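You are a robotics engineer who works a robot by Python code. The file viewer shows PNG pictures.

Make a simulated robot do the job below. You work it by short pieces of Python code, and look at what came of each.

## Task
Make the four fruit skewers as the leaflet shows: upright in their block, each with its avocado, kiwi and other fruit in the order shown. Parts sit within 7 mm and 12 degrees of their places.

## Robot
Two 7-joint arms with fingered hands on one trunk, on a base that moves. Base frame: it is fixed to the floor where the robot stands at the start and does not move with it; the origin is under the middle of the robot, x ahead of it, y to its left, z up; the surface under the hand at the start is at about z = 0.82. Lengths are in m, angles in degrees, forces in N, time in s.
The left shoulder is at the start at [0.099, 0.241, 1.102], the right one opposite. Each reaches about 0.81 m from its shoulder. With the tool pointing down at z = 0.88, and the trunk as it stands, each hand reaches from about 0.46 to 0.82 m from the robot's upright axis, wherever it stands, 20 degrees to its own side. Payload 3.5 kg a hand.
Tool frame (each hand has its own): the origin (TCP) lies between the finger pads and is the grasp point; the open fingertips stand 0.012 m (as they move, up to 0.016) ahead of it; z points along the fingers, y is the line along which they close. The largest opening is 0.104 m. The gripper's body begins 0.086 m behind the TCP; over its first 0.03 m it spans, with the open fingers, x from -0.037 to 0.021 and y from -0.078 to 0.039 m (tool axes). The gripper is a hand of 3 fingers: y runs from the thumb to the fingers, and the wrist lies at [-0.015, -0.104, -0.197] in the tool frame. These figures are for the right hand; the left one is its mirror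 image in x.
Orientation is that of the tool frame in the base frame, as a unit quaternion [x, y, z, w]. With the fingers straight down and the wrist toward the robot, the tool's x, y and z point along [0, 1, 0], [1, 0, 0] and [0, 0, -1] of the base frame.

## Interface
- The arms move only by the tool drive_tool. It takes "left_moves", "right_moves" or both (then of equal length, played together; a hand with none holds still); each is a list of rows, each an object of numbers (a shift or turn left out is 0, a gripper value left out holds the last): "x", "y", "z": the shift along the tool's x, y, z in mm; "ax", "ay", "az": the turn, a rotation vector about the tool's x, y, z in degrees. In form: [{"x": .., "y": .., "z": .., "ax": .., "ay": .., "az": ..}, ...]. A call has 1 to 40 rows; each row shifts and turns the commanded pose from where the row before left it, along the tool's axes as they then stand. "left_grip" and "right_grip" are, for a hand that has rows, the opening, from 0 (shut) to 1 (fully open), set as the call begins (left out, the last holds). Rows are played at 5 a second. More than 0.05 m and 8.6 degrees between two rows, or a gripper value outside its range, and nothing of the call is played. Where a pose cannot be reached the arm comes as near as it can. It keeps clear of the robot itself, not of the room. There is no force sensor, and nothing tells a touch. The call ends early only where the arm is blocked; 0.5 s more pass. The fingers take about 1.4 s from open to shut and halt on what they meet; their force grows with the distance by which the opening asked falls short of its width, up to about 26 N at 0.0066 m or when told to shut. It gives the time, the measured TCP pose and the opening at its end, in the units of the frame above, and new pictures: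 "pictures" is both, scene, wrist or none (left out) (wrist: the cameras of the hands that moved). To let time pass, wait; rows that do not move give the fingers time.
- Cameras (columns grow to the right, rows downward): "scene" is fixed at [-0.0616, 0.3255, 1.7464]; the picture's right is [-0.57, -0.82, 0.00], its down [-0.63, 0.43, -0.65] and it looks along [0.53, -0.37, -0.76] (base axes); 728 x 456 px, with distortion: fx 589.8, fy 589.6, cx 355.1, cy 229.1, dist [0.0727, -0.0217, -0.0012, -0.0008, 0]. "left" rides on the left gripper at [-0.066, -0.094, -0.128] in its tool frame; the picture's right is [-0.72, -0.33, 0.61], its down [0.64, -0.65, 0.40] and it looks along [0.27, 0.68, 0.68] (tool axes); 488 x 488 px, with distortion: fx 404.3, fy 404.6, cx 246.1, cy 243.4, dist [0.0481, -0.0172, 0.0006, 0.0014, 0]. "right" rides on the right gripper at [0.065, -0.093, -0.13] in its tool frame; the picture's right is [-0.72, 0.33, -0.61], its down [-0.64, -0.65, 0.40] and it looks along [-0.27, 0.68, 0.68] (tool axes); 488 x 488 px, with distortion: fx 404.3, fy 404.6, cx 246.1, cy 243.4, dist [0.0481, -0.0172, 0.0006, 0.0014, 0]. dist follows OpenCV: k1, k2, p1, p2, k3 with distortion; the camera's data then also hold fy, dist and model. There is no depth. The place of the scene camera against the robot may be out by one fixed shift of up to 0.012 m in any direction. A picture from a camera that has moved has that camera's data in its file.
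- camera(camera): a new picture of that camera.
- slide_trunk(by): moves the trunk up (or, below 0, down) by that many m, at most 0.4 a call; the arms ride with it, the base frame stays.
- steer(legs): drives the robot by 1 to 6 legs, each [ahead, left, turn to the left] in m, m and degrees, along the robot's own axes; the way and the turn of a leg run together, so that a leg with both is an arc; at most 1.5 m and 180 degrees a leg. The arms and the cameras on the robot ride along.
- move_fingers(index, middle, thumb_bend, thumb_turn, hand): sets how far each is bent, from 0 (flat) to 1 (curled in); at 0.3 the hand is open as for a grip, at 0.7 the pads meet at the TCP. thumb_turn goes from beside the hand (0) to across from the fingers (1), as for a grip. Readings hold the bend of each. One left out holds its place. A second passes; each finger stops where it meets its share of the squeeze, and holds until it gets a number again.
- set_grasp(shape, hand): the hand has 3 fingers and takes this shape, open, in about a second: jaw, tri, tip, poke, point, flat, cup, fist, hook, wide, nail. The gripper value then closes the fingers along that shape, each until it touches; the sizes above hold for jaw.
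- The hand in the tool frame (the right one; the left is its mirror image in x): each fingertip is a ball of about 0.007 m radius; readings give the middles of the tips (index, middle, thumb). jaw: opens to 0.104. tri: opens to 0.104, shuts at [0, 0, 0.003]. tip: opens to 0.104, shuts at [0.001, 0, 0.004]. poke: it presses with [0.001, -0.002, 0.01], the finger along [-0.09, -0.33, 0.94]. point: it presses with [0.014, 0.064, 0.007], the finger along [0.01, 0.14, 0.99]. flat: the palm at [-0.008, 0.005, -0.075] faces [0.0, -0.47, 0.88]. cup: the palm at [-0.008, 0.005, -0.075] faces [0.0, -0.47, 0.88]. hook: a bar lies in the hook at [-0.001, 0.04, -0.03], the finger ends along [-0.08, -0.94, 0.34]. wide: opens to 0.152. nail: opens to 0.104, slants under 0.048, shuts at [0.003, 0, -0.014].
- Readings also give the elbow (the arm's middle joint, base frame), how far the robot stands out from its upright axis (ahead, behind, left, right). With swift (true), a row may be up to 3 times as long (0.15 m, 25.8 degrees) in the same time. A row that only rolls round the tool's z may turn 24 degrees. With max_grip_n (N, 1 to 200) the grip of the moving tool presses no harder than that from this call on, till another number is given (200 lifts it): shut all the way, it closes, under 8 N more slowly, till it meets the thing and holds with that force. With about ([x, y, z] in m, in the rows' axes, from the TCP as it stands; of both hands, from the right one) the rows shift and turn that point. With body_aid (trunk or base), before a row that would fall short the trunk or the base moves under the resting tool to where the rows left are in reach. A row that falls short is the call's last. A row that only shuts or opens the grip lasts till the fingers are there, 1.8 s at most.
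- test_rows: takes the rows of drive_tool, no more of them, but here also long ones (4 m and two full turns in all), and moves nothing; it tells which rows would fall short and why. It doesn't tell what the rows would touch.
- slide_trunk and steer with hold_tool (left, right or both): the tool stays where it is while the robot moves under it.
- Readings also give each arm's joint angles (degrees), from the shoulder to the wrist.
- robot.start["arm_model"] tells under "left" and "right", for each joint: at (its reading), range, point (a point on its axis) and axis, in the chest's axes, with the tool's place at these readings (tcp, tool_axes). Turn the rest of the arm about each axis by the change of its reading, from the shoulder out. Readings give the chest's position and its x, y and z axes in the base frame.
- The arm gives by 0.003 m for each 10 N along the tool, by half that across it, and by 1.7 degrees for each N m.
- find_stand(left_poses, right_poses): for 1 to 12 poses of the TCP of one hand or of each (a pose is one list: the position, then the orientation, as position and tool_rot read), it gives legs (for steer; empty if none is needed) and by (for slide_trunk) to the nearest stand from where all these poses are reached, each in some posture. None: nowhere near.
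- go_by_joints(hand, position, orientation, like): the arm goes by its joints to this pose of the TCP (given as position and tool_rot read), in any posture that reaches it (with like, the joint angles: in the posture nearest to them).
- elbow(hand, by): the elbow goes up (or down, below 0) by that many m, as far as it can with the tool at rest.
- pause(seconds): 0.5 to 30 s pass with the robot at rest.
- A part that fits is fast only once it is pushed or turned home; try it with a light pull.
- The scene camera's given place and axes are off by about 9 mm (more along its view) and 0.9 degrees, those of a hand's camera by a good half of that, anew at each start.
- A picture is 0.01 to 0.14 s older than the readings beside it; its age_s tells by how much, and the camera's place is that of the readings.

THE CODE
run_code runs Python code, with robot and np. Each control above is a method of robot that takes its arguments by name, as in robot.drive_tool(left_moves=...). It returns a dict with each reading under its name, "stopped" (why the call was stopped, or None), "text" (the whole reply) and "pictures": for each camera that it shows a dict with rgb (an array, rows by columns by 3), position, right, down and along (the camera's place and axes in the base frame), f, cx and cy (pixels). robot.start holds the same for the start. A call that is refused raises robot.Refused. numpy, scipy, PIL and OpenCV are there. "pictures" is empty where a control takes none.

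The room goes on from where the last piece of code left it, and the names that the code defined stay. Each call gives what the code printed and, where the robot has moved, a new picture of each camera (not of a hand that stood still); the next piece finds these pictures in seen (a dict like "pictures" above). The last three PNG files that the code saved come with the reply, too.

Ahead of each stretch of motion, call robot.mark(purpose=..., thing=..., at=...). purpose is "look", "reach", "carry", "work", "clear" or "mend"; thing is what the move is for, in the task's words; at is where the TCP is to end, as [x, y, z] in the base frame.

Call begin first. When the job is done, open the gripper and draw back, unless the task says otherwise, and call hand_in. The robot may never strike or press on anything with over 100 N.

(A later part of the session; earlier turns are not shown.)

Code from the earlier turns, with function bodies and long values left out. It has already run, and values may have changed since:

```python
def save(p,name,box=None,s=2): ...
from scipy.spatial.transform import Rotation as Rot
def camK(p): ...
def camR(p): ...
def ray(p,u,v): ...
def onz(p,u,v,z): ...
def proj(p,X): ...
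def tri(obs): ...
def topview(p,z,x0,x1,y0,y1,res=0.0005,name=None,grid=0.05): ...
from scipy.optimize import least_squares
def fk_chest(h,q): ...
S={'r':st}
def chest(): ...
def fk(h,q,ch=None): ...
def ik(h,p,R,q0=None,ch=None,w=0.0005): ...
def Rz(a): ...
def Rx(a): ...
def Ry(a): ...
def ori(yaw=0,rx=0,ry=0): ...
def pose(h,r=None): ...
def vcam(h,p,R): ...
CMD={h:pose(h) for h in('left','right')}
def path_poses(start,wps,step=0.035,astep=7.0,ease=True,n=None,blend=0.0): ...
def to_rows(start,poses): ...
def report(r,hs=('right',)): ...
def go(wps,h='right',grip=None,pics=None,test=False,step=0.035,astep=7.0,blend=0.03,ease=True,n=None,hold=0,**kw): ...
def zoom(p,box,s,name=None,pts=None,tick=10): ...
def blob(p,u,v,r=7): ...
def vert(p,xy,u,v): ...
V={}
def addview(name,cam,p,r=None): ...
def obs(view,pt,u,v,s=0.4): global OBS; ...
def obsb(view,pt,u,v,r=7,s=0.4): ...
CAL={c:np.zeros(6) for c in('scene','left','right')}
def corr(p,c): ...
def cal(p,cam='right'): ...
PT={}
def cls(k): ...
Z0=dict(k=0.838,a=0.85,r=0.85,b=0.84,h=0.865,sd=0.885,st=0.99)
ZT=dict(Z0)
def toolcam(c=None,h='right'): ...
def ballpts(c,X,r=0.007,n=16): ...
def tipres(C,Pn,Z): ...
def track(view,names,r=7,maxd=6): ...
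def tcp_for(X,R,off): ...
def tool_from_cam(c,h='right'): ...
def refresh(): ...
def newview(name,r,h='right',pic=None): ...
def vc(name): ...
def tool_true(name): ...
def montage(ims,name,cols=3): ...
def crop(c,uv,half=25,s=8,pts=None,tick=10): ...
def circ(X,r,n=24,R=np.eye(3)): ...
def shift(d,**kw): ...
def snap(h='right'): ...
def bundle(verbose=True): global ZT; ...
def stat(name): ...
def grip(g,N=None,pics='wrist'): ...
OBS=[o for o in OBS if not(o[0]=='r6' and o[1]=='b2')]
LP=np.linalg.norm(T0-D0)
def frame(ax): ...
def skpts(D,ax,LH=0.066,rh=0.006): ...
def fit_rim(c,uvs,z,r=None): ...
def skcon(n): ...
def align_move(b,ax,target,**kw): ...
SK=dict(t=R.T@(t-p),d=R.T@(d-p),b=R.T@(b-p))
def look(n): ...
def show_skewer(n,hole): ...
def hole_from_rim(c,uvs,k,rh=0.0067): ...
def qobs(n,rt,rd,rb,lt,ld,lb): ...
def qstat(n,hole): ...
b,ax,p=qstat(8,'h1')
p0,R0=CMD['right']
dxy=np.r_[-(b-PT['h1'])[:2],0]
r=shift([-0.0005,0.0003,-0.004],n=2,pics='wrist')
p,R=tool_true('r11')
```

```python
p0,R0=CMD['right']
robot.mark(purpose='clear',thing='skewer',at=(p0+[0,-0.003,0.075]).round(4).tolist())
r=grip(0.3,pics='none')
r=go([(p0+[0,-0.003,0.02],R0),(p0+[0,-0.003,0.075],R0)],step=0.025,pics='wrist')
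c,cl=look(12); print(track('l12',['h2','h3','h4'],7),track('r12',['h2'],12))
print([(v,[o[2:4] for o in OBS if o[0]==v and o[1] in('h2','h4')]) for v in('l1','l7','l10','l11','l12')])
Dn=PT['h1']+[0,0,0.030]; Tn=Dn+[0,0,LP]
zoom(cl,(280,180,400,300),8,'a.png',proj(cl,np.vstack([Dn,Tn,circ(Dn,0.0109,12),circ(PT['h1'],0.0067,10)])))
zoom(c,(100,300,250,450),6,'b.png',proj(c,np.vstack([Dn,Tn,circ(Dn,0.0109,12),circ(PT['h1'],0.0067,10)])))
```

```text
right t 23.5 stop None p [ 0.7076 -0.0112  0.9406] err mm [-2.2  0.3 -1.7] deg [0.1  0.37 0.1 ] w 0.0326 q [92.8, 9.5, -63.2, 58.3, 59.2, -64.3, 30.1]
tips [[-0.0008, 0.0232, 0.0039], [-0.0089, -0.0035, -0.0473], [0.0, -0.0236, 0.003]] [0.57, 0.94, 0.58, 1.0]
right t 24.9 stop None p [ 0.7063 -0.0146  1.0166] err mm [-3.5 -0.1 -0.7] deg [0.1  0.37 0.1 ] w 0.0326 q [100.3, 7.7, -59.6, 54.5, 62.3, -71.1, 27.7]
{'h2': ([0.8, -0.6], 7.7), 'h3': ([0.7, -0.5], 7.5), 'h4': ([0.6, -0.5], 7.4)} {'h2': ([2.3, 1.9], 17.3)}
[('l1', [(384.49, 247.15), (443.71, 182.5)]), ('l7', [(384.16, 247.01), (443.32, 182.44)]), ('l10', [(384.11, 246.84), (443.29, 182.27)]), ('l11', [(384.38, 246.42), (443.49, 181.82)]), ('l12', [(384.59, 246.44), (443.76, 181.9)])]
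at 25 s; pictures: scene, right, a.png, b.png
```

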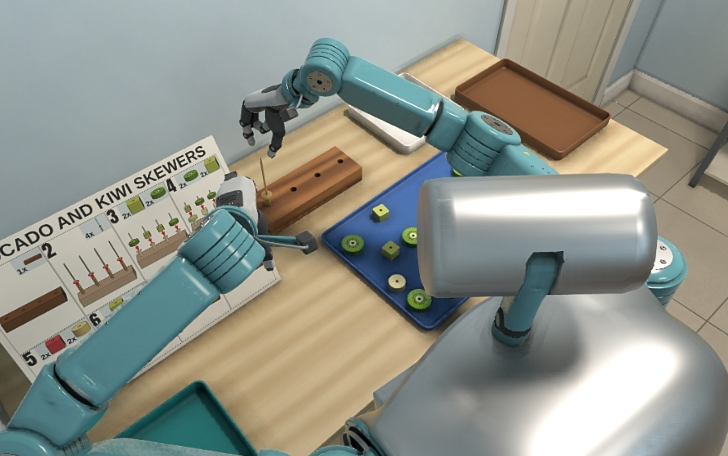

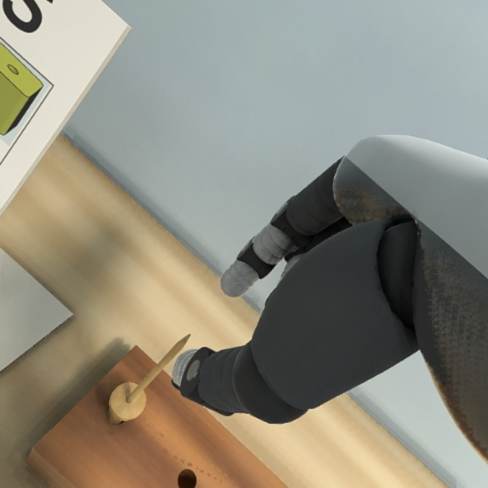

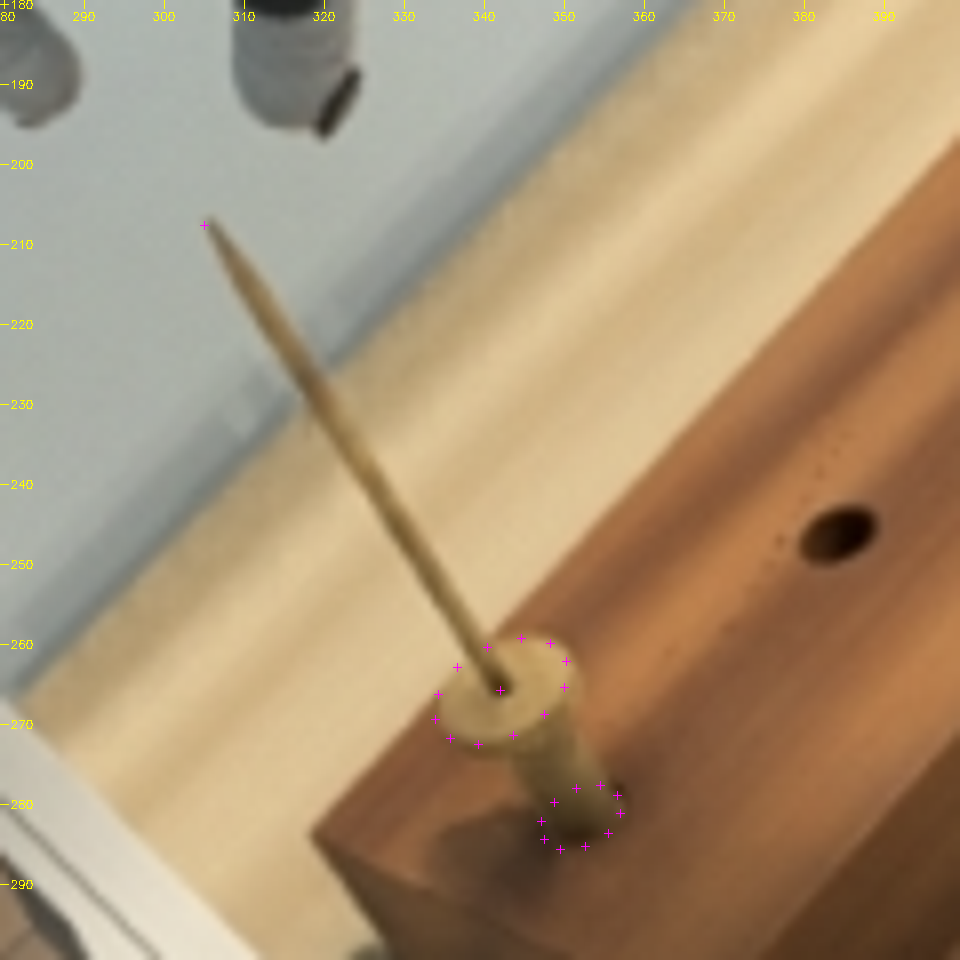

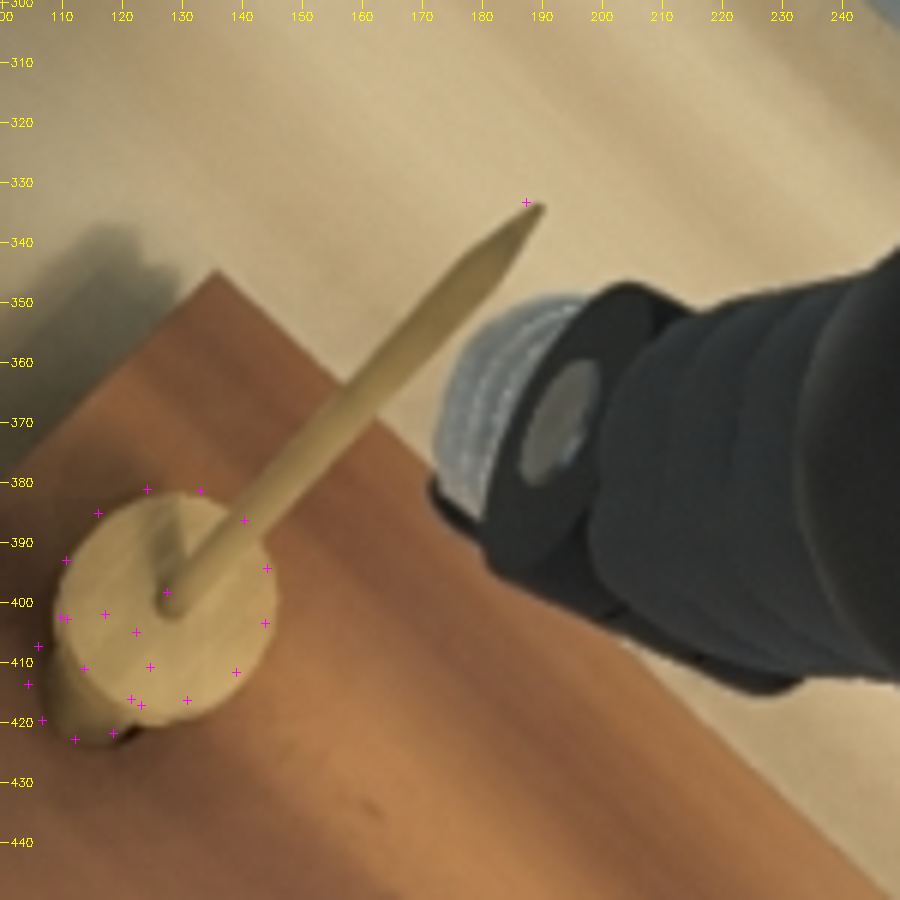

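```python
obs('r12','hA',135.7,344.5,0.5); obs('r12','t1',189.6,334.3,0.6); obs('l12','t1',305.6,207.2,0.5); obs('r12','d1',128.3,400,0.5); obs('l12','d1',342.6,265.5,0.5)
PT['t1']=Tn; PT['d1']=Dn
def cls(k):
    if k[0]=='s': return 's'+k[2:]
    if k[0] in 'td': return 'z'+k[0]
    return k[0]
Z0['zt']=0.985; Z0['zd']=0.887
bundle(); print(PT['t1'],PT['d1'],PT['h1']); stat('r12')
SK0={k:v.copy() for k,v in SK.items()}
def upright(yaw):
    R=ori(yaw,0,12); ax=R@(SK0['t']-SK0['b']); ax/=np.linalg.norm(ax); w=np.cross(ax,[0,0,1])
    return Rot.from_rotvec(w).as_matrix()@R
ERR=np.array([-0.002,-0.0007,-0.0012])
def pick_pose(k,yaw):
    R=upright(yaw); X=PT[k+'d'].copy(); X[:2]=0.5*(PT[k+'d']+PT[k+'t'])[:2] if k+'t' in PT else X[:2]
    return X-R@SK0['d']-ERR,R
pg,Rg=pick_pose('s3',18); print(pg)
robot.mark(purpose='reach',thing='skewer',at=pg.round(4).tolist())
p0,R0=CMD['right']
r=go([(p0+[-0.05,-0.06,0.015],Rg),(pg+[0,0,0.085],Rg),(pg,Rg)],blend=0.03,pics='wrist')
c=newview('r13',r); print(track('r13',['a3','a4','h4','h3','k2','k3','k4','r1','b2'],8))
def show_pick(n,ks):
    c=vc('r%s'%n); ims=[]
    for k in ks:
        if k[-1]=='d': ims.append(crop(c,proj(c,PT[k]),28,7,proj(c,np.vstack([PT[k],circ(PT[k],0.0109,12)]))))
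        else: ims.append(crop(c,proj(c,PT[k]),14,14,[proj(c,PT[k])],5))
        print(k,np.round(proj(c,PT[k]),1))
    montage(ims,'a.png')
show_pick(13,['s3d','s3t','s2d','s2t'])
```

```text
right [7.  2.8 3.7] [ 0.    0.32 -0.46] +- [0.6 0.5 1.7] [0.11 0.15 0.1 ]
{'a': 0.8427, 'b': 0.8398, 'h': 0.8576, 'k': 0.8347, 'r': 0.8428, 'sd': 0.8879, 'st': 0.9856, 'zd': 0.8884, 'zt': 0.9855} cost 21.5 n 150
big []
[ 0.7099 -0.0087  0.9855] [ 0.709  -0.0087  0.8884] [ 0.7099 -0.0092  0.8577]
r12 true [ 0.7063 -0.0145  1.0151] true-cmd mm [-3.4 -0.1 -2.3] [0.14 0.4  0.15]
[ 0.383  -0.3998  0.9489]
right t 29.5 stop None p [ 0.3812 -0.4008  0.9492] err mm [-1.8 -1.   0.3] deg [0.1  0.27 0.21] w 0.0325 q [77.6, 114.7, -66.6, 126.5, 116.2, -45.2, -9.2]
{'a3': ([-0.2, -1.9], 5.6), 'a4': ([-0.1, -2.0], 4.3), 'h4': ([0.6, -1.2], 6.9), 'h3': ([0.4, -1.4], 7.0), 'k2': ([-0.2, -1.9], 6.2), 'k3': ([-0.4, -2.2], 5.5), 'k4': ([-0.4, -2.3], 4.2), 'r1': ([-0.1, -1.7], 4.5)}
s3d [169.8 364.5]
s3t [267.1 263.8]
s2d [ 98.4 300.2]
s2t [162.8 171.7]
at 30 s; pictures: scene, right, a.png
```

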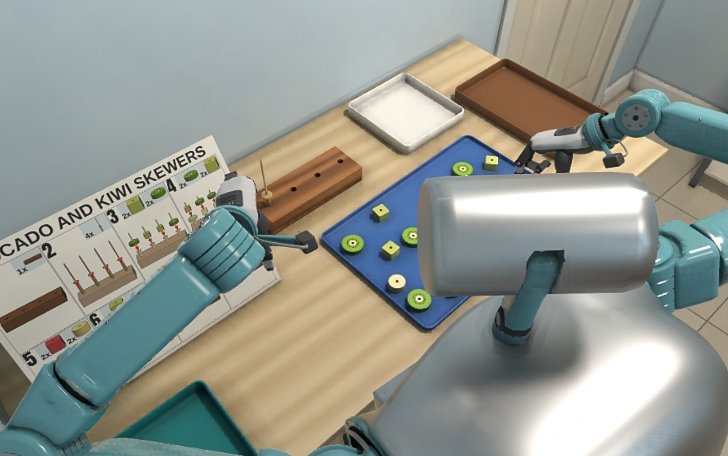

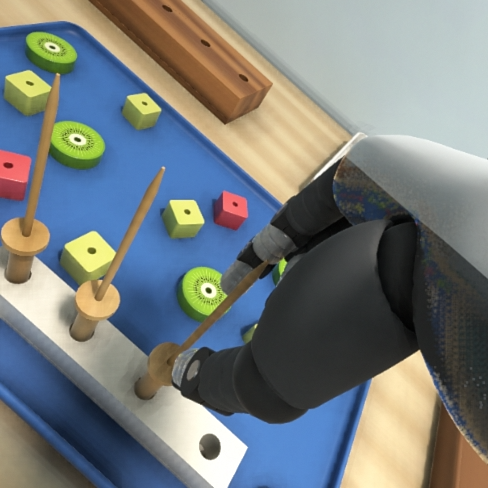

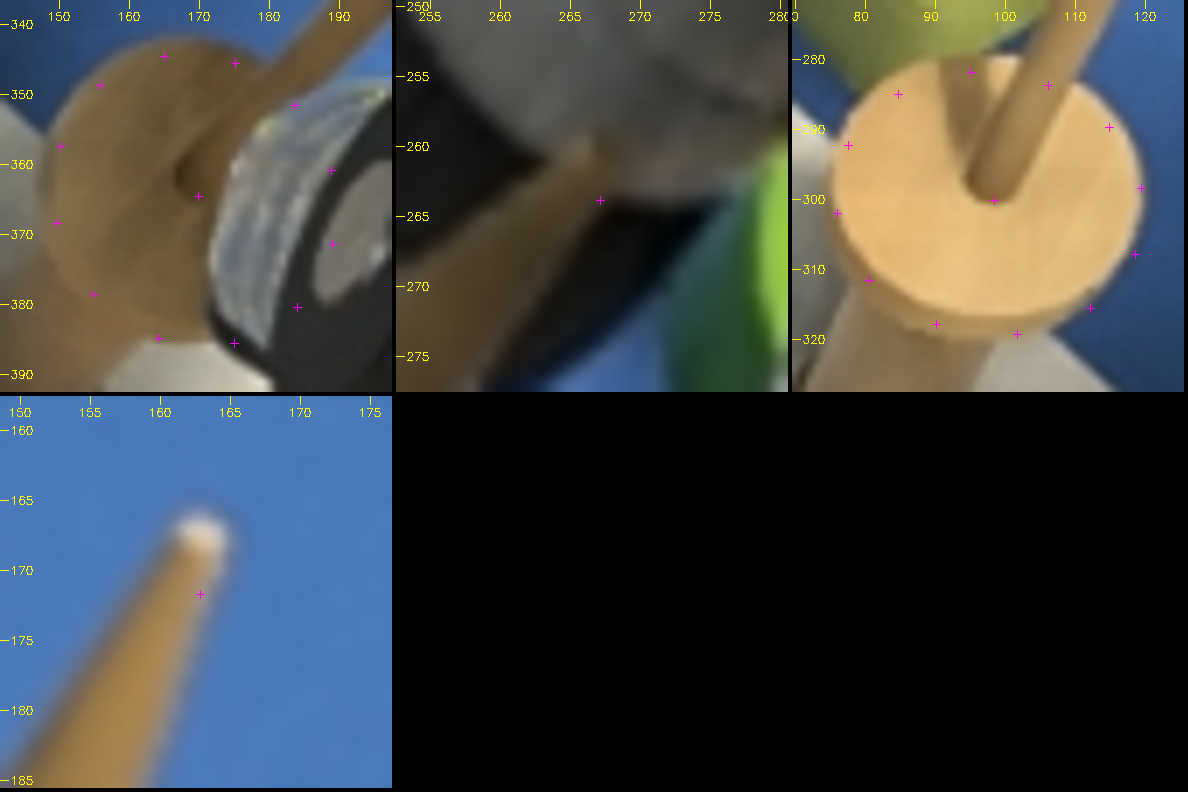

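```python
obs('r13','s3d',169.7,361.8,0.7); obs('r13','s3t',266.6,259.8,0.8); obs('r13','s2d',97.9,297.7,0.5); obs('r13','s2t',162.8,167.5,0.5)
print(obsb('r13','r2',8.5,165.5,6),track('r13',['a5','a6'],7))
c=vc('r13'); montage([crop(c,(25,236),25,8),crop(c,(58,75),14,14,tick=5)],'a.png')
bundle(); p,R=stat('r13')
def pin_off(n,k):
    p,R=tool_true('r%s'%n); a,b=[R.T@(PT[k+x]-p) for x in 'dt']; at=lambda a,b: a+(b-a)*(0.0035-a[2])/(b[2]-a[2])
    e=at(a,b)-at(SK0['d'],SK0['t']); print('pin in tool',at(a,b)*1000,'off',e*1000,'disc z',(a[2]-SK0['d'][2])*1000); return R@e
e=pin_off(13,'s3')
```

```text
(np.float64(7.82), np.float64(164.93), np.float64(7.6)) {'a5': ([-0.2, -2.2], 7.7), 'a6': ([-0.4, -2.5], 5.6)}
right [7.  2.7 3.5] [-0.02  0.3  -0.46] +- [0.6 0.5 1.7] [0.1  0.14 0.09]
{'a': 0.8431, 'b': 0.8404, 'h': 0.8579, 'k': 0.8352, 'r': 0.8432, 'sd': 0.8885, 'st': 0.9861, 'zd': 0.8887, 'zt': 0.9857} cost 24.9 n 165
big []
r13 true [ 0.3808 -0.4017  0.9483] true-cmd mm [-2.2 -2.  -0.6] [0.1  0.32 0.24]
pin in tool [1.7229 4.3948 3.5   ] off [ 1.3723  0.4573 -0.    ] disc z 0.30444349627763156
at 30 s; pictures: a.png
```

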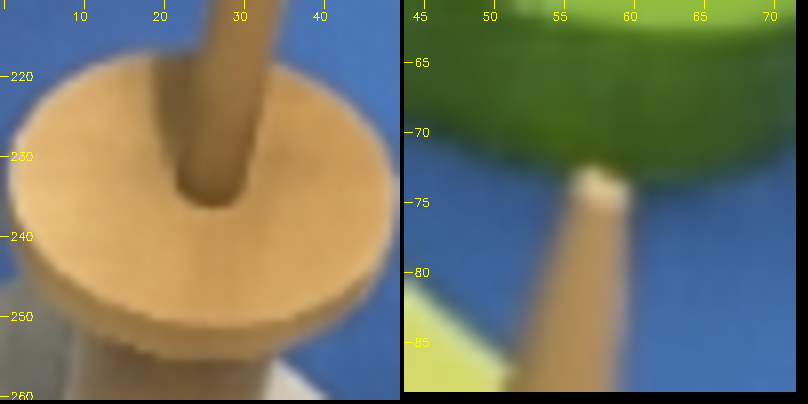

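```python
obs('r13','s1d',25.9,233.4,0.5); obs('r13','s1t',57.8,74,0.5)
r=shift([e[0],e[1],0],n=1)
r=grip(0,15)
c=newview('r14',r); print(track('r14',['a3','a4','h4','h3','k2','k3','k4','r1','a5','a6'],8))
def show_held(n):
    c=toolcam(); c['rgb']=V['r%s'%n]['raw']['rgb']; t,d,b=[SK0[k] for k in 'tdb']; F=frame((t-b)/np.linalg.norm(t-b))
    montage([crop(c,proj(c,t),14,14,[proj(c,t)],5),crop(c,proj(c,d),28,7,proj(c,np.vstack([d,circ(d,0.0109,12,F)]))),crop(c,proj(c,b),14,14,proj(c,np.vstack([b,circ(b,0.006,12,F)])),5)],'a.png')
show_held(14)
```

```text
right t 30.0 stop None p [ 0.3796 -0.3988  0.9498] err mm [-3.4 -0.4  0.9] deg [0.1  0.27 0.21] w 0.0325 q [77.6, 114.8, -66.5, 126.9, 116.0, -45.1, -8.8]
right t 32.1 stop None p [ 0.3796 -0.399   0.9497] err mm [-3.4 -0.6  0.8] deg [0.1  0.27 0.21] w 0.0002 q [77.6, 114.8, -66.5, 126.8, 116.0, -45.0, -8.9]
tips [[0.0011, 0.0069, 0.0041], [-0.0083, -0.0031, -0.0516], [-0.0011, -0.0055, 0.0031]] [0.69, 0.96, 0.7, 1.0]
{'a3': ([-1.6, -0.5], 5.5), 'a4': ([-1.4, -0.5], 4.4), 'h4': ([-0.7, 0.3], 6.8), 'h3': ([-0.9, 0.1], 7.2), 'k2': ([-1.5, -0.2], 4.7), 'k3': ([-1.7, -0.5], 5.7), 'k4': ([-1.8, -0.7], 4.5), 'r1': ([-1.5, -0.4], 4.5), 'a5': ([-2.0, -0.5], 7.9), 'a6': ([-1.7, -0.8], 5.7)}
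at 32 s; pictures: scene, right, a.png
```

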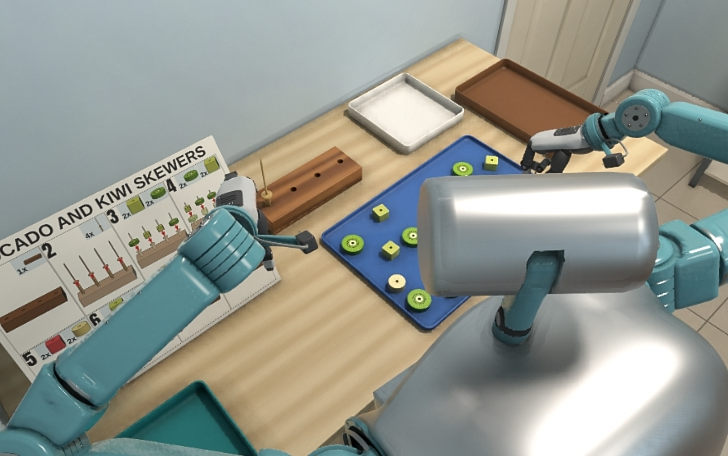

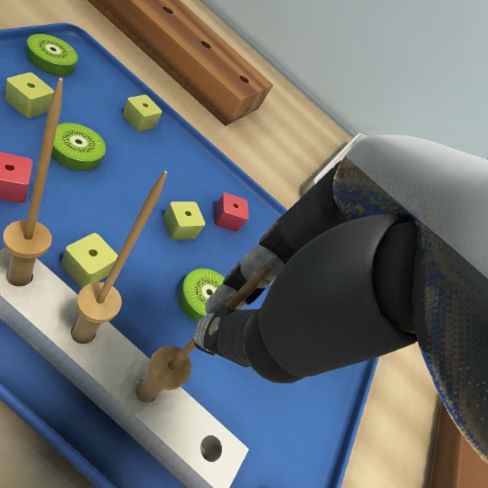

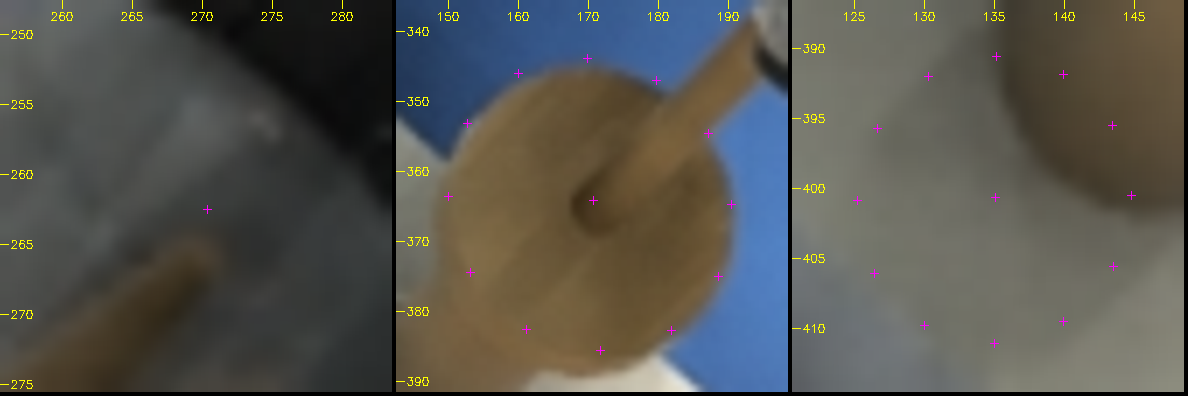

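```python
ERRB=np.array([-0.0028,0.0,-0.0018])
def carry_skewer(hole,n,yaw=18,via=None):
    p0,R0=CMD['right']; Rb=upright(yaw); tgt=PT[hole]+[0,0,0.006]-Rb@SK0['b']-ERRB
    robot.mark(purpose='carry',thing='skewer',at=(tgt+[0,0,-0.036]).round(4).tolist())
    up=path_poses((p0,R0),[(p0+[0,0,0.036],R0)],step=0.012,ease=False)
    rest=path_poses(up[-1],[(p0+[0,0,0.062],R0),(p0+[0.07,0.015,0.068],R0),(tgt+[-0.01,-0.01,0.028],Rb),(tgt,Rb)],blend=0.02)
    poses=up+rest
    r=robot.drive_tool(right_moves=to_rows(CMD['right'],poses),pictures='none'); S['r']=r; CMD['right']=poses[-1]; report(r)
    if r['stopped']: print(r['text'])
    c,cl=look(n); SK.update({k:v.copy() for k,v in SK0.items()})
    hs=[h for h in('h1','h2','h3','h4') if h>hole]
    print(track('r%s'%n,hs,16),track('l%s'%n,hs,7))
    show_skewer(n,hole); return r
r=carry_skewer('h2',15)
```

```text
right t 37.4 stop None p [ 0.7113 -0.076   0.9843] err mm [-3.5 -0.8 -1.3] deg [0.1  0.27 0.21] w 0.0007 q [95.2, 16.8, -58.0, 61.1, 63.9, -69.7, 23.3]
{'h3': ([1.0, 1.9], 21.9)} {'h3': ([0.2, 0.2], 7.5), 'h4': ([0.1, 0.4], 7.5)}
[([330.7, 142.8], [270.1, 262.2]), ([365.9, 208.0], [170.6, 363.9]), ([384.6, 242.3], [135.0, 400.5]), ([384.6, 246.2], [132.2, 399.7])]
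at 37 s; pictures: scene, right, a.png
```

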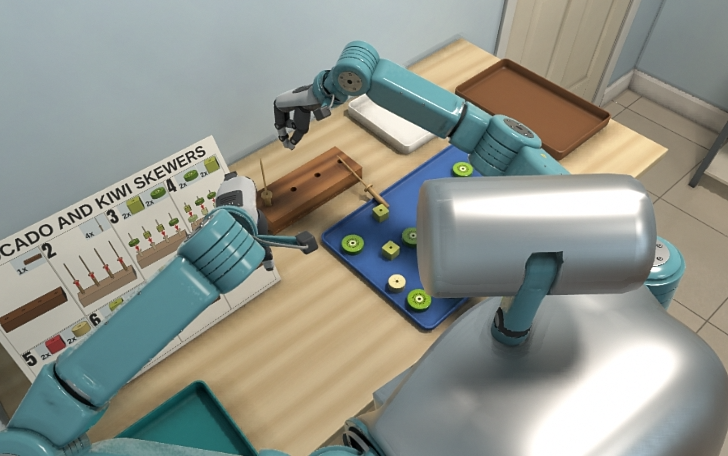

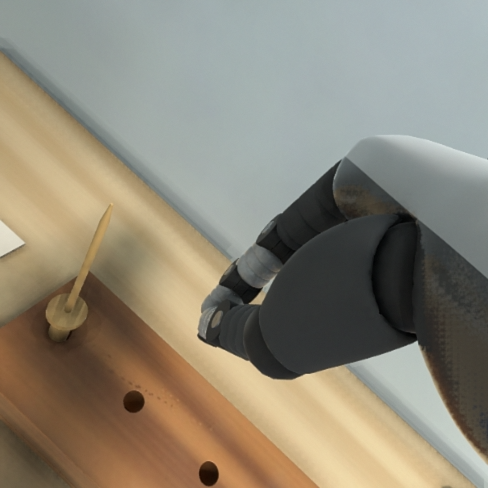

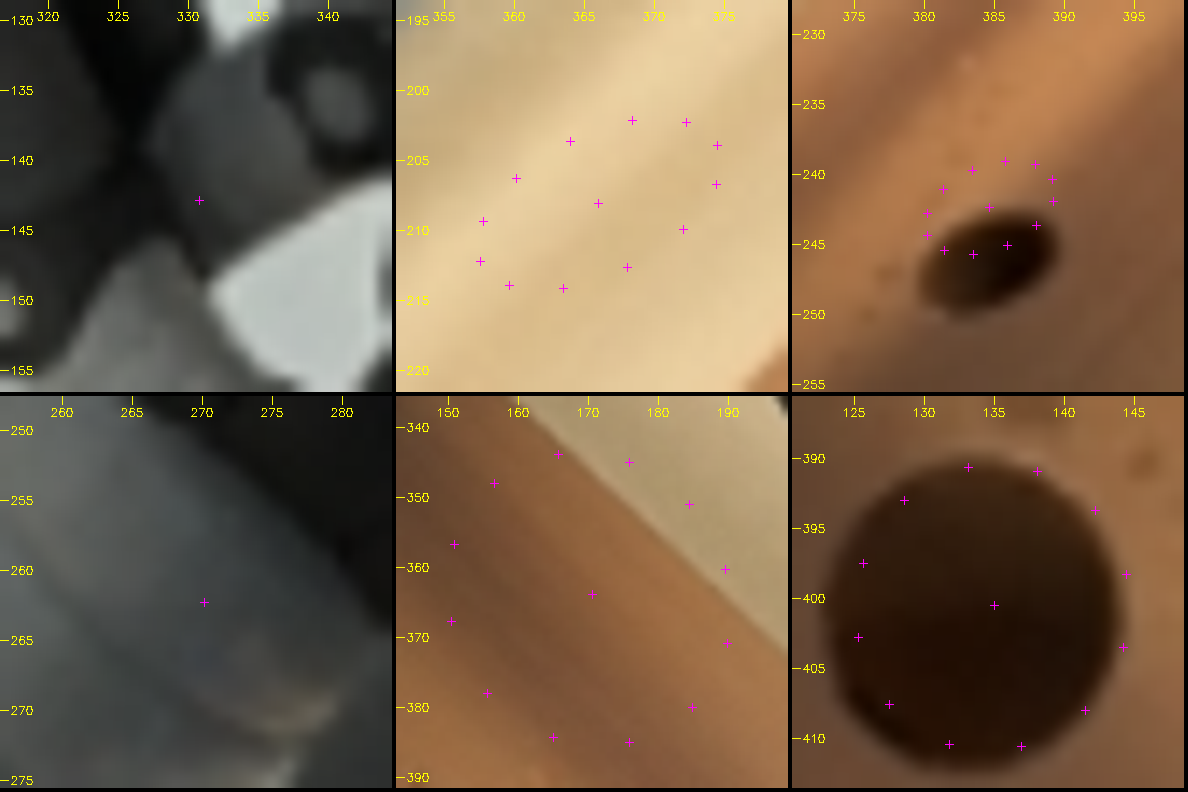

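```python
OBS=[o for o in OBS if not(o[0]=='r14' and o[1]=='k2')]
c=vc('r15'); cl=vc('l15'); cs=corr(snap('scene'),CAL['scene']+V['s1']['D'])
obsb('r15','h2',133.4,401.2,16)
zoom(cs,(310,130,430,260),8,'a.png'); zoom(cl,(300,120,488,330),5,'b.png',tick=20)
print(r['right_fingertips'])
```

```text
[[0.0036, 0.0057, 0.0027], [-0.0092, -0.0019, -0.0582], [-0.0003, -0.001, 0.0016]]
at 37 s; pictures: a.png, b.png
```

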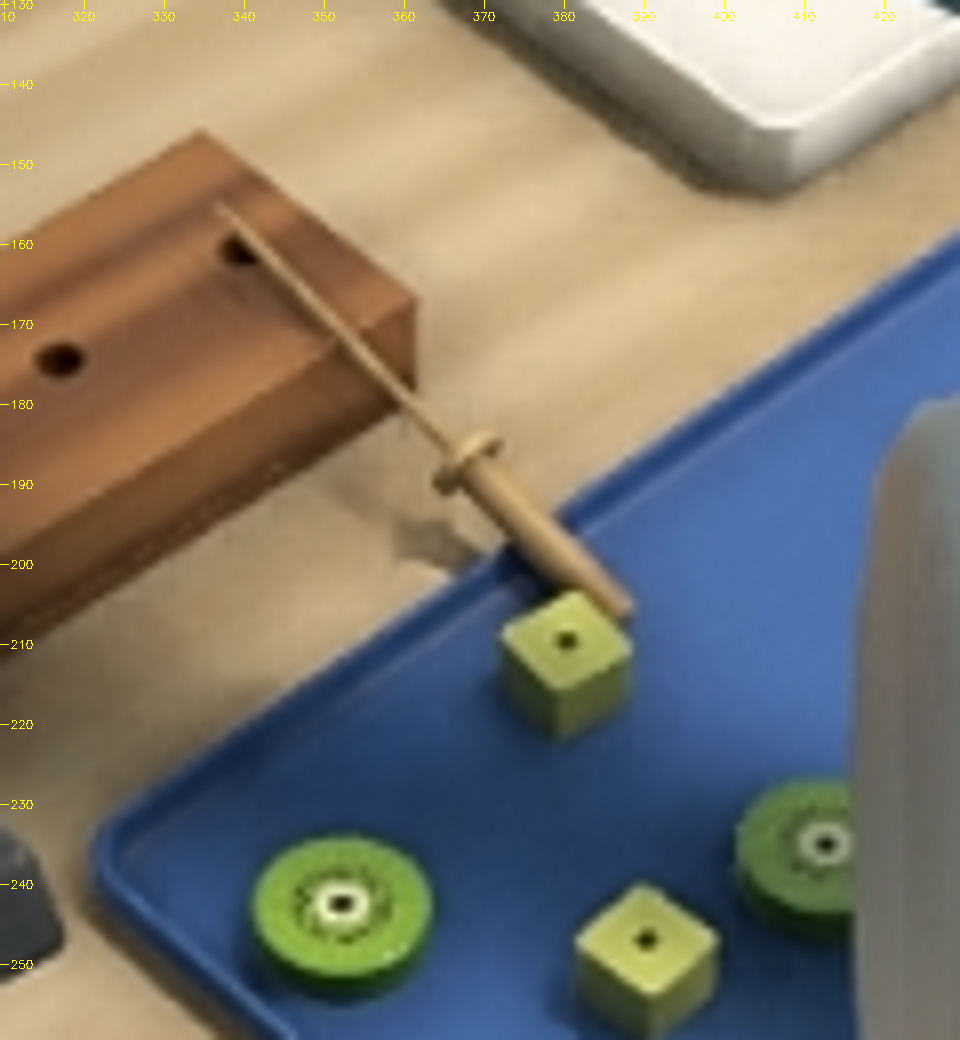

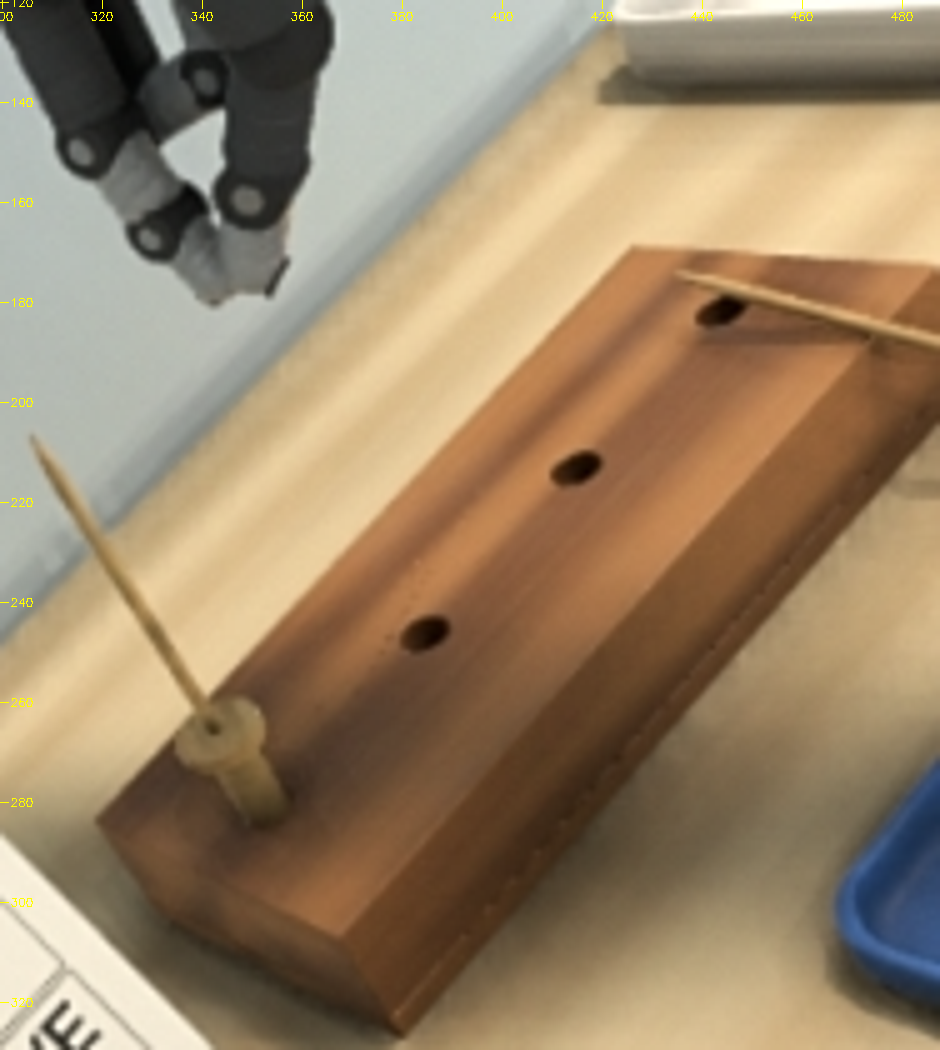

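```python
bundle()
cs=corr(cs,np.zeros(6)); cl=vc('l15'); cs=dict(vc('s1'),rgb=cs['rgb'])
print([ (k,np.round(np.array(blob(cs,*proj(cs,PT[k]),3)[:2])-proj(cs,PT[k]),1)) for k in('h2','h3','a4','k4','a6','k3','k5','b1','k1')])
def f(x):
    D=x[:3]; u=np.array([np.cos(x[3])*np.cos(x[4]),np.sin(x[3])*np.cos(x[4]),np.sin(x[4])]); T=D+0.0975*u; B=D-0.06*u
    a,b=proj(cl,T),proj(cl,D+0.04*u); n=np.array([-(b-a)[1],(b-a)[0]]); n/=np.linalg.norm(n)
    return np.r_[(proj(cs,T)-[336.6,155.2])/0.7,(proj(cl,T)-[435.3,174.2])/0.7,(proj(cs,D)-[367.3,186.8])/0.5,(proj(cs,B)-[387.5,205.8])/0.7,n@(np.array([487,188.6])-a)/0.4]
s=least_squares(f,[0.65,-0.2,0.845,0,0.35],x_scale=0.01); x=s.x; print(x[:3],np.degrees(x[3:]),np.round(s.fun,1))
FD=x[:3]; FU=np.array([np.cos(x[3])*np.cos(x[4]),np.sin(x[3])*np.cos(x[4]),np.sin(x[4])]); print('tip',FD+0.0975*FU,'end',FD-0.06*FU)
for z in(0.82,0.825,0.83): print('rim',z,onz(cs,372,197,z),onz(cs,384,189.5,z))
print('tray rim corner',tri([(cs,321.5,236.5),(cl,467.5,300)]), 'block foot',tri([(cs,361,177.5),(vc('r1'),164,169.5)]))
def handle_grip(u,side,inc,roll):
    """tool x*side along the skewer (toward the tip), fingers inclined by inc toward the handle's end"""
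    n=np.array([0,0,-1.])-u*(-u[2]); n/=np.linalg.norm(n); n=Rot.from_rotvec(u*np.radians(roll)).apply(n)
    i=np.radians(inc); z=np.cos(i)*n-np.sin(i)*u; xx=side*(np.cos(i)*u+np.sin(i)*n)
    return np.c_[xx,np.cross(z,xx),z]
G=FD-0.02*FU; rng=np.random.default_rng(1)
for side in(1,-1):
    for inc in(10,20,30):
        for roll in(-30,-15,0,15,30):
            R=handle_grip(FU,side,inc,roll); q,ep,er=ik('right',G,R)
            print(side,inc,roll,np.round(R[:,2],2),np.round(q),round(ep,1),round(er,1))
```

```text
right [6.9 2.5 3.5] [-0.04  0.29 -0.43] +- [0.6 0.5 1.7] [0.1  0.13 0.09]
{'a': 0.8432, 'b': 0.8405, 'h': 0.8579, 'k': 0.8353, 'r': 0.8433, 'sd': 0.8886, 'st': 0.9862, 'zd': 0.8886, 'zt': 0.9857} cost 28.3 n 180
big []
[('h2', array([ 0.3, -0.3])), ('h3', array([ 0.4, -0.2])), ('a4', array([0. , 0.1])), ('k4', array([-0. , -0.1])), ('a6', array([ 0. , -0.1])), ('k3', array([0.1, 0. ])), ('k5', array([-0.,  0.])), ('b1', array([-0.,  0.])), ('k1', array([-0. , -0.1]))]
[ 0.6434 -0.2133  0.8404] [10.3633 19.217 ] [-0.1 -0.1 -0.2  0.4  0.6 -0.5 -0.5  0.7  0.2]
tip [ 0.734  -0.1968  0.8725] end [ 0.5877 -0.2235  0.8206]
rim 0.82 [ 0.6286 -0.2143  0.82  ] [ 0.6311 -0.2488  0.82  ]
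rim 0.825 [ 0.6249 -0.2114  0.825 ] [ 0.6273 -0.2457  0.825 ]
rim 0.83 [ 0.6212 -0.2085  0.83  ] [ 0.6236 -0.2426  0.83  ]
tray rim corner (array([ 0.575 , -0.0493,  0.861 ]), [array([-0.4, -1.2]), array([2. , 2.1])]) block foot (array([ 0.6877, -0.2288,  0.8221]), [array([0.1, 0.3]), array([ 0.4, -0.2])])
1 10 -30 [ 0.2  -0.46 -0.86] [  98.    2. -115.   58.   54. -115.  146.] 0.0 0.0
1 10 -15 [ 0.19 -0.22 -0.96] [  93.   15.  -95.   72.   43. -115.  139.] 0.0 0.0
1 10 0 [ 0.16  0.03 -0.99] [  80.   21.  -68.   80.   31. -115.  125.] 0.0 0.0
1 10 15 [ 0.1   0.28 -0.96] [  74.   26.  -54.   83.   35. -110.  116.] 0.0 0.0
1 10 30 [ 0.03  0.51 -0.86] [ 74.  32. -53.  82.  51. -99. 111.] 0.0 0.0
1 20 -30 [ 0.03 -0.47 -0.88] [  95.   -4. -114.   40.   56. -115.  132.] 0.0 0.0
1 20 -15 [ 0.02 -0.24 -0.97] [  94.    9.  -96.   58.   49. -115.  129.] 0.0 0.0
1 20 0 [-0.01 -0.   -1.  ] [  86.   17.  -74.   67.   40. -115.  119.] 0.0 0.0
1 20 15 [-0.07  0.23 -0.97] [  81.   22.  -60.   71.   42. -111.  109.] 0.0 0.0
1 20 30 [-0.14  0.45 -0.88] [  81.   28.  -58.   70.   55. -103.  102.] 0.0 0.0
1 30 -30 [-0.14 -0.47 -0.87] [  87.  -15.  -81.   11.   19. -113.  110.] 5.8 1.8
1 30 -15 [-0.15 -0.26 -0.95] [  93.   -0.  -94.   37.   48. -115.  115.] 0.0 0.0
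1 30 0 [-0.18 -0.03 -0.98] [  90.   10.  -77.   51.   44. -115.  109.] 0.0 0.0
1 30 15 [-0.23  0.19 -0.95] [  87.   16.  -66.   56.   46. -112.  100.] 0.0 0.0
1 30 30 [-0.3   0.39 -0.87] [  87.   21.  -63.   56.   57. -106.   92.] 0.0 0.0
-1 10 -30 [ 0.2  -0.46 -0.86] [ 87.  30. -71.  72.  75. -83. -57.] 0.0 0.0
-1 10 -15 [ 0.19 -0.22 -0.96] [ 81.  32. -59.  67.  84. -83. -71.] 0.0 0.0
-1 10 0 [ 0.16  0.03 -0.99] [ 77.  30. -47.  56.  91. -88. -86.] 0.0 0.0
-1 10 15 [ 0.1   0.28 -0.96] [  78.   23.  -37.   36.   95.  -97. -103.] 0.0 0.0
-1 10 30 [ 0.03  0.51 -0.86] [  84.   18.  -32.   11.   97. -104. -120.] 10.5 3.3
-1 20 -30 [ 0.03 -0.47 -0.88] [ 88.  23. -68.  58.  77. -90. -59.] 0.0 0.0
-1 20 -15 [ 0.02 -0.24 -0.97] [ 85.  24. -58.  51.  83. -92. -73.] 0.0 0.0
-1 20 0 [-0.01 -0.   -1.  ] [ 85.  20. -47.  35.  88. -97. -90.] 0.0 0.0
-1 20 15 [-0.07  0.23 -0.97] [  89.   14.  -37.   11.   86. -102. -109.] 7.7 2.4
-1 20 30 [-0.14  0.45 -0.88] [  86.   17.  -39.   11.  100. -106. -115.] 23.5 7.3
-1 30 -30 [-0.14 -0.47 -0.87] [ 91.  13. -64.  35.  75. -96. -65.] 0.0 0.0
-1 30 -15 [-0.15 -0.26 -0.95] [ 94.   7. -53.  13.  76. -98. -87.] 0.0 0.0
-1 30 0 [-0.18 -0.03 -0.98] [  92.   10.  -44.   11.   79. -101.  -96.] 9.5 3.0
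-1 30 15 [-0.23  0.19 -0.95] [  90.   14.  -43.   11.   90. -104. -104.] 22.1 6.8
-1 30 30 [-0.3   0.39 -0.87] [  89.   18.  -70.   11.  126. -106. -111.] 37.2 11.3
at 37 s; pictures: none, as the robot has not moved
```

```python
Rf=handle_grip(FU,1,22,6); G=FD-0.019*FU+[0,0,0.002]
pre=G-Rf[:,2]*0.05
p0,R0=CMD['right']
t=go([(pre+[0.01,0.02,0.05],Rf),(pre,Rf),(G,Rf)],test=True)
```

```text
every row is in reach
right fingertips at the last pose, as now bent (base frame): [[0.626, -0.221, 0.832], [0.617, -0.222, 0.894], [0.622, -0.215, 0.834]]
at 37 s; pictures: scene
```

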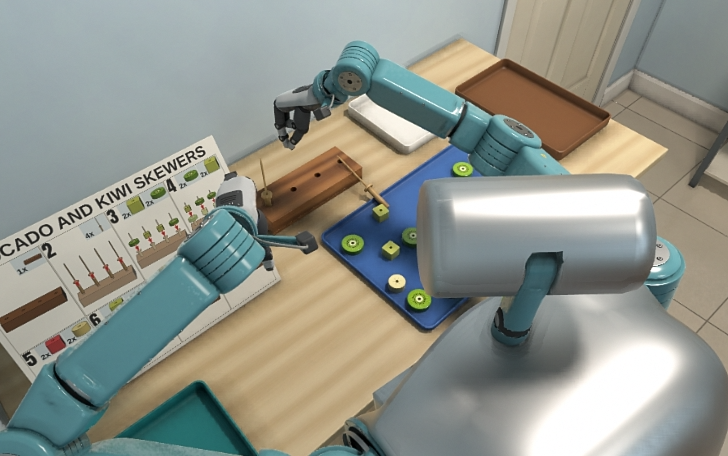

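```python
robot.mark(purpose='mend',thing='fallen skewer',at=G.round(4).tolist())
r=robot.set_grasp(shape='jaw',hand='right'); S['r']=r
r=go([(pre+[0.01,0.02,0.05],Rf),(pre,Rf)],grip=0.33,pics='wrist',max_grip_n=8)
print(r['right_fingertips'])
c,cl=look(16); print(track('r16',[k for k in PT if k[0] in 'akrb' or k in('h3','h4')],9))
zoom(c,(0,150,340,488),3,'a.png',np.vstack([proj(c,skpts(FD,FU,0.06))]+[ballpts(toolcam(),X) for X in r['right_fingertips']]),20)
```

```text
right t 42.3 stop None p [ 0.6252 -0.2224  0.8856] err mm [-3.9 -1.5 -0.2] deg [-0.2   0.25  0.2 ] w 0.0357 q [102.5, 20.9, -91.0, 67.7, 64.7, -108.1, 119.3]
[[0.0064, 0.0247, 0.0043], [-0.0108, 0.0246, 0.0045], [0.0003, -0.026, 0.003]]
{'a3': ([4.0, 1.8], 4.0), 'a4': ([5.4, 1.8], 12.6), 'a5': ([2.8, 1.6], 6.6), 'r1': ([3.5, 4.8], 4.5), 'b2': ([-2.2, -4.3], 11.8)}
at 42 s; pictures: scene, right, a.png
```

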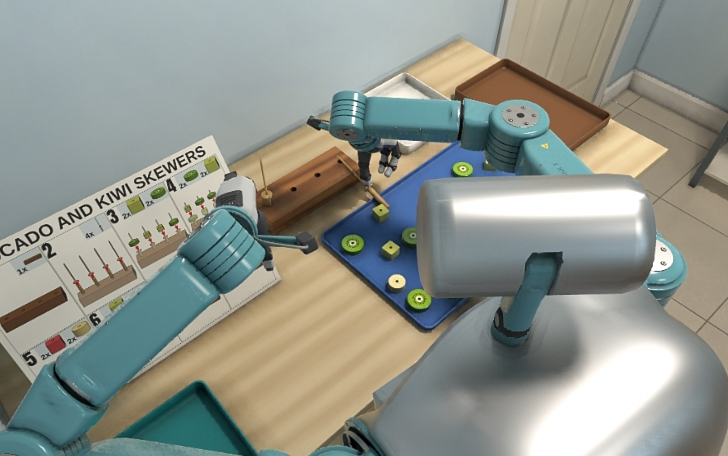

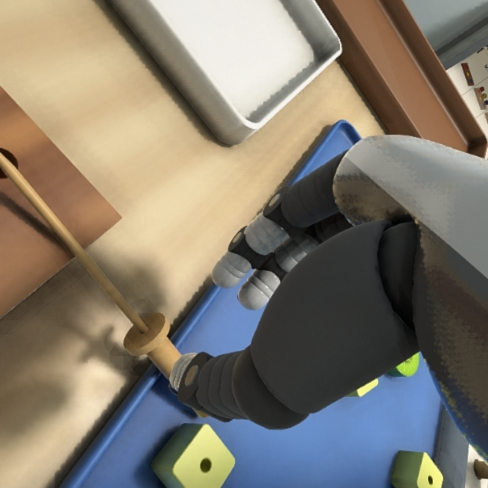

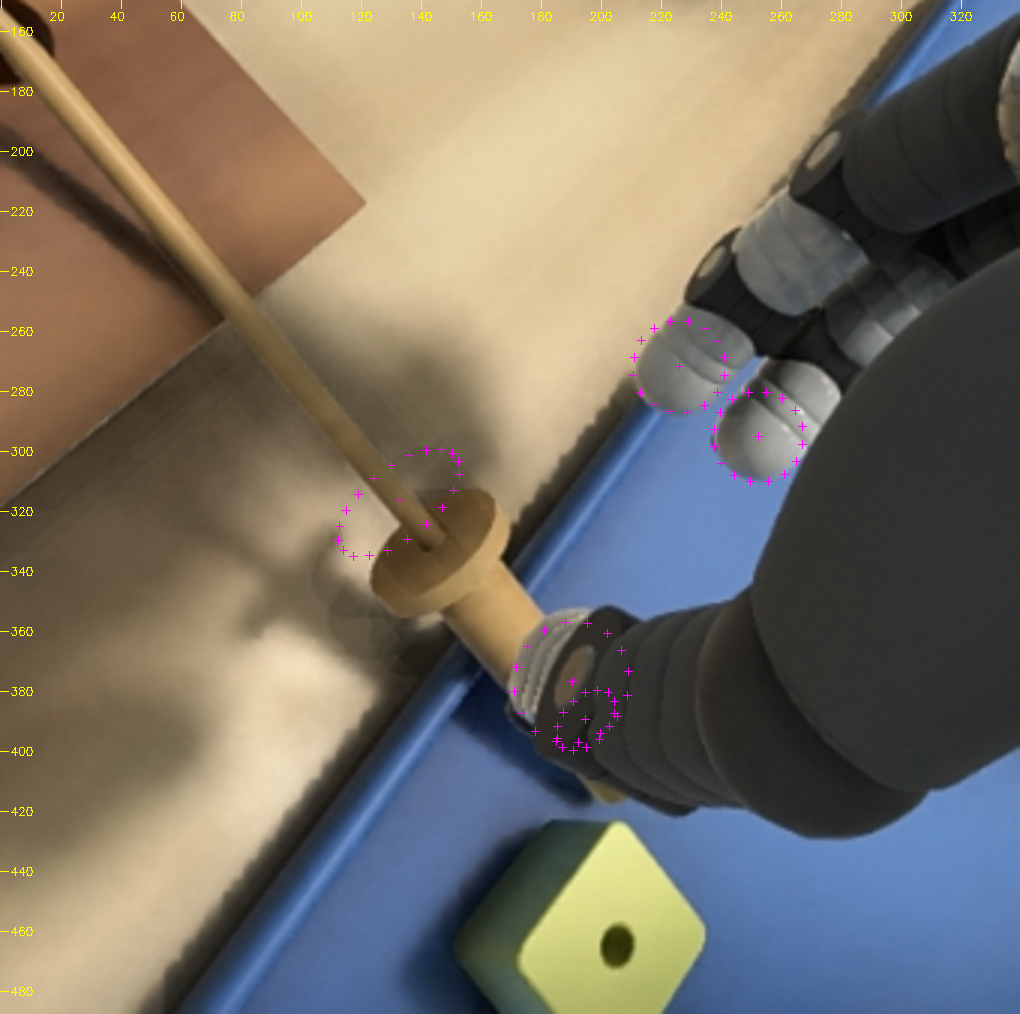

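```python
OBS=[o for o in OBS if not(o[0]=='r16' and o[1] in('r1','b2','a5'))]
X=onz(vc('r16'),121.7,217,ZT['h']); print(X); ims=[]
for v in('r0','r1','r3','r13','s1'):
    cc=vc(v); ims.append(crop(cc,proj(cc,X),14,14,[proj(cc,X)],5))
ims.append(crop(vc('r16'),(122,217),14,14,None,5)); ims.append(crop(vc('r16'),(146,333),28,7)); ims.append(crop(vc('r16'),(203,410),14,14,None,5)); ims.append(crop(vc('r16'),(14,165),28,7))
montage(ims,'a.png'); print([o for o in OBS if o[0]=='r16'])
```

```text
[ 0.6831 -0.231   0.8579]
[('r16', 'a3', 363.48, 371.16, 0.4), ('r16', 'a4', 205.29, 465.0, 0.4)]
at 42 s; pictures: a.png
```

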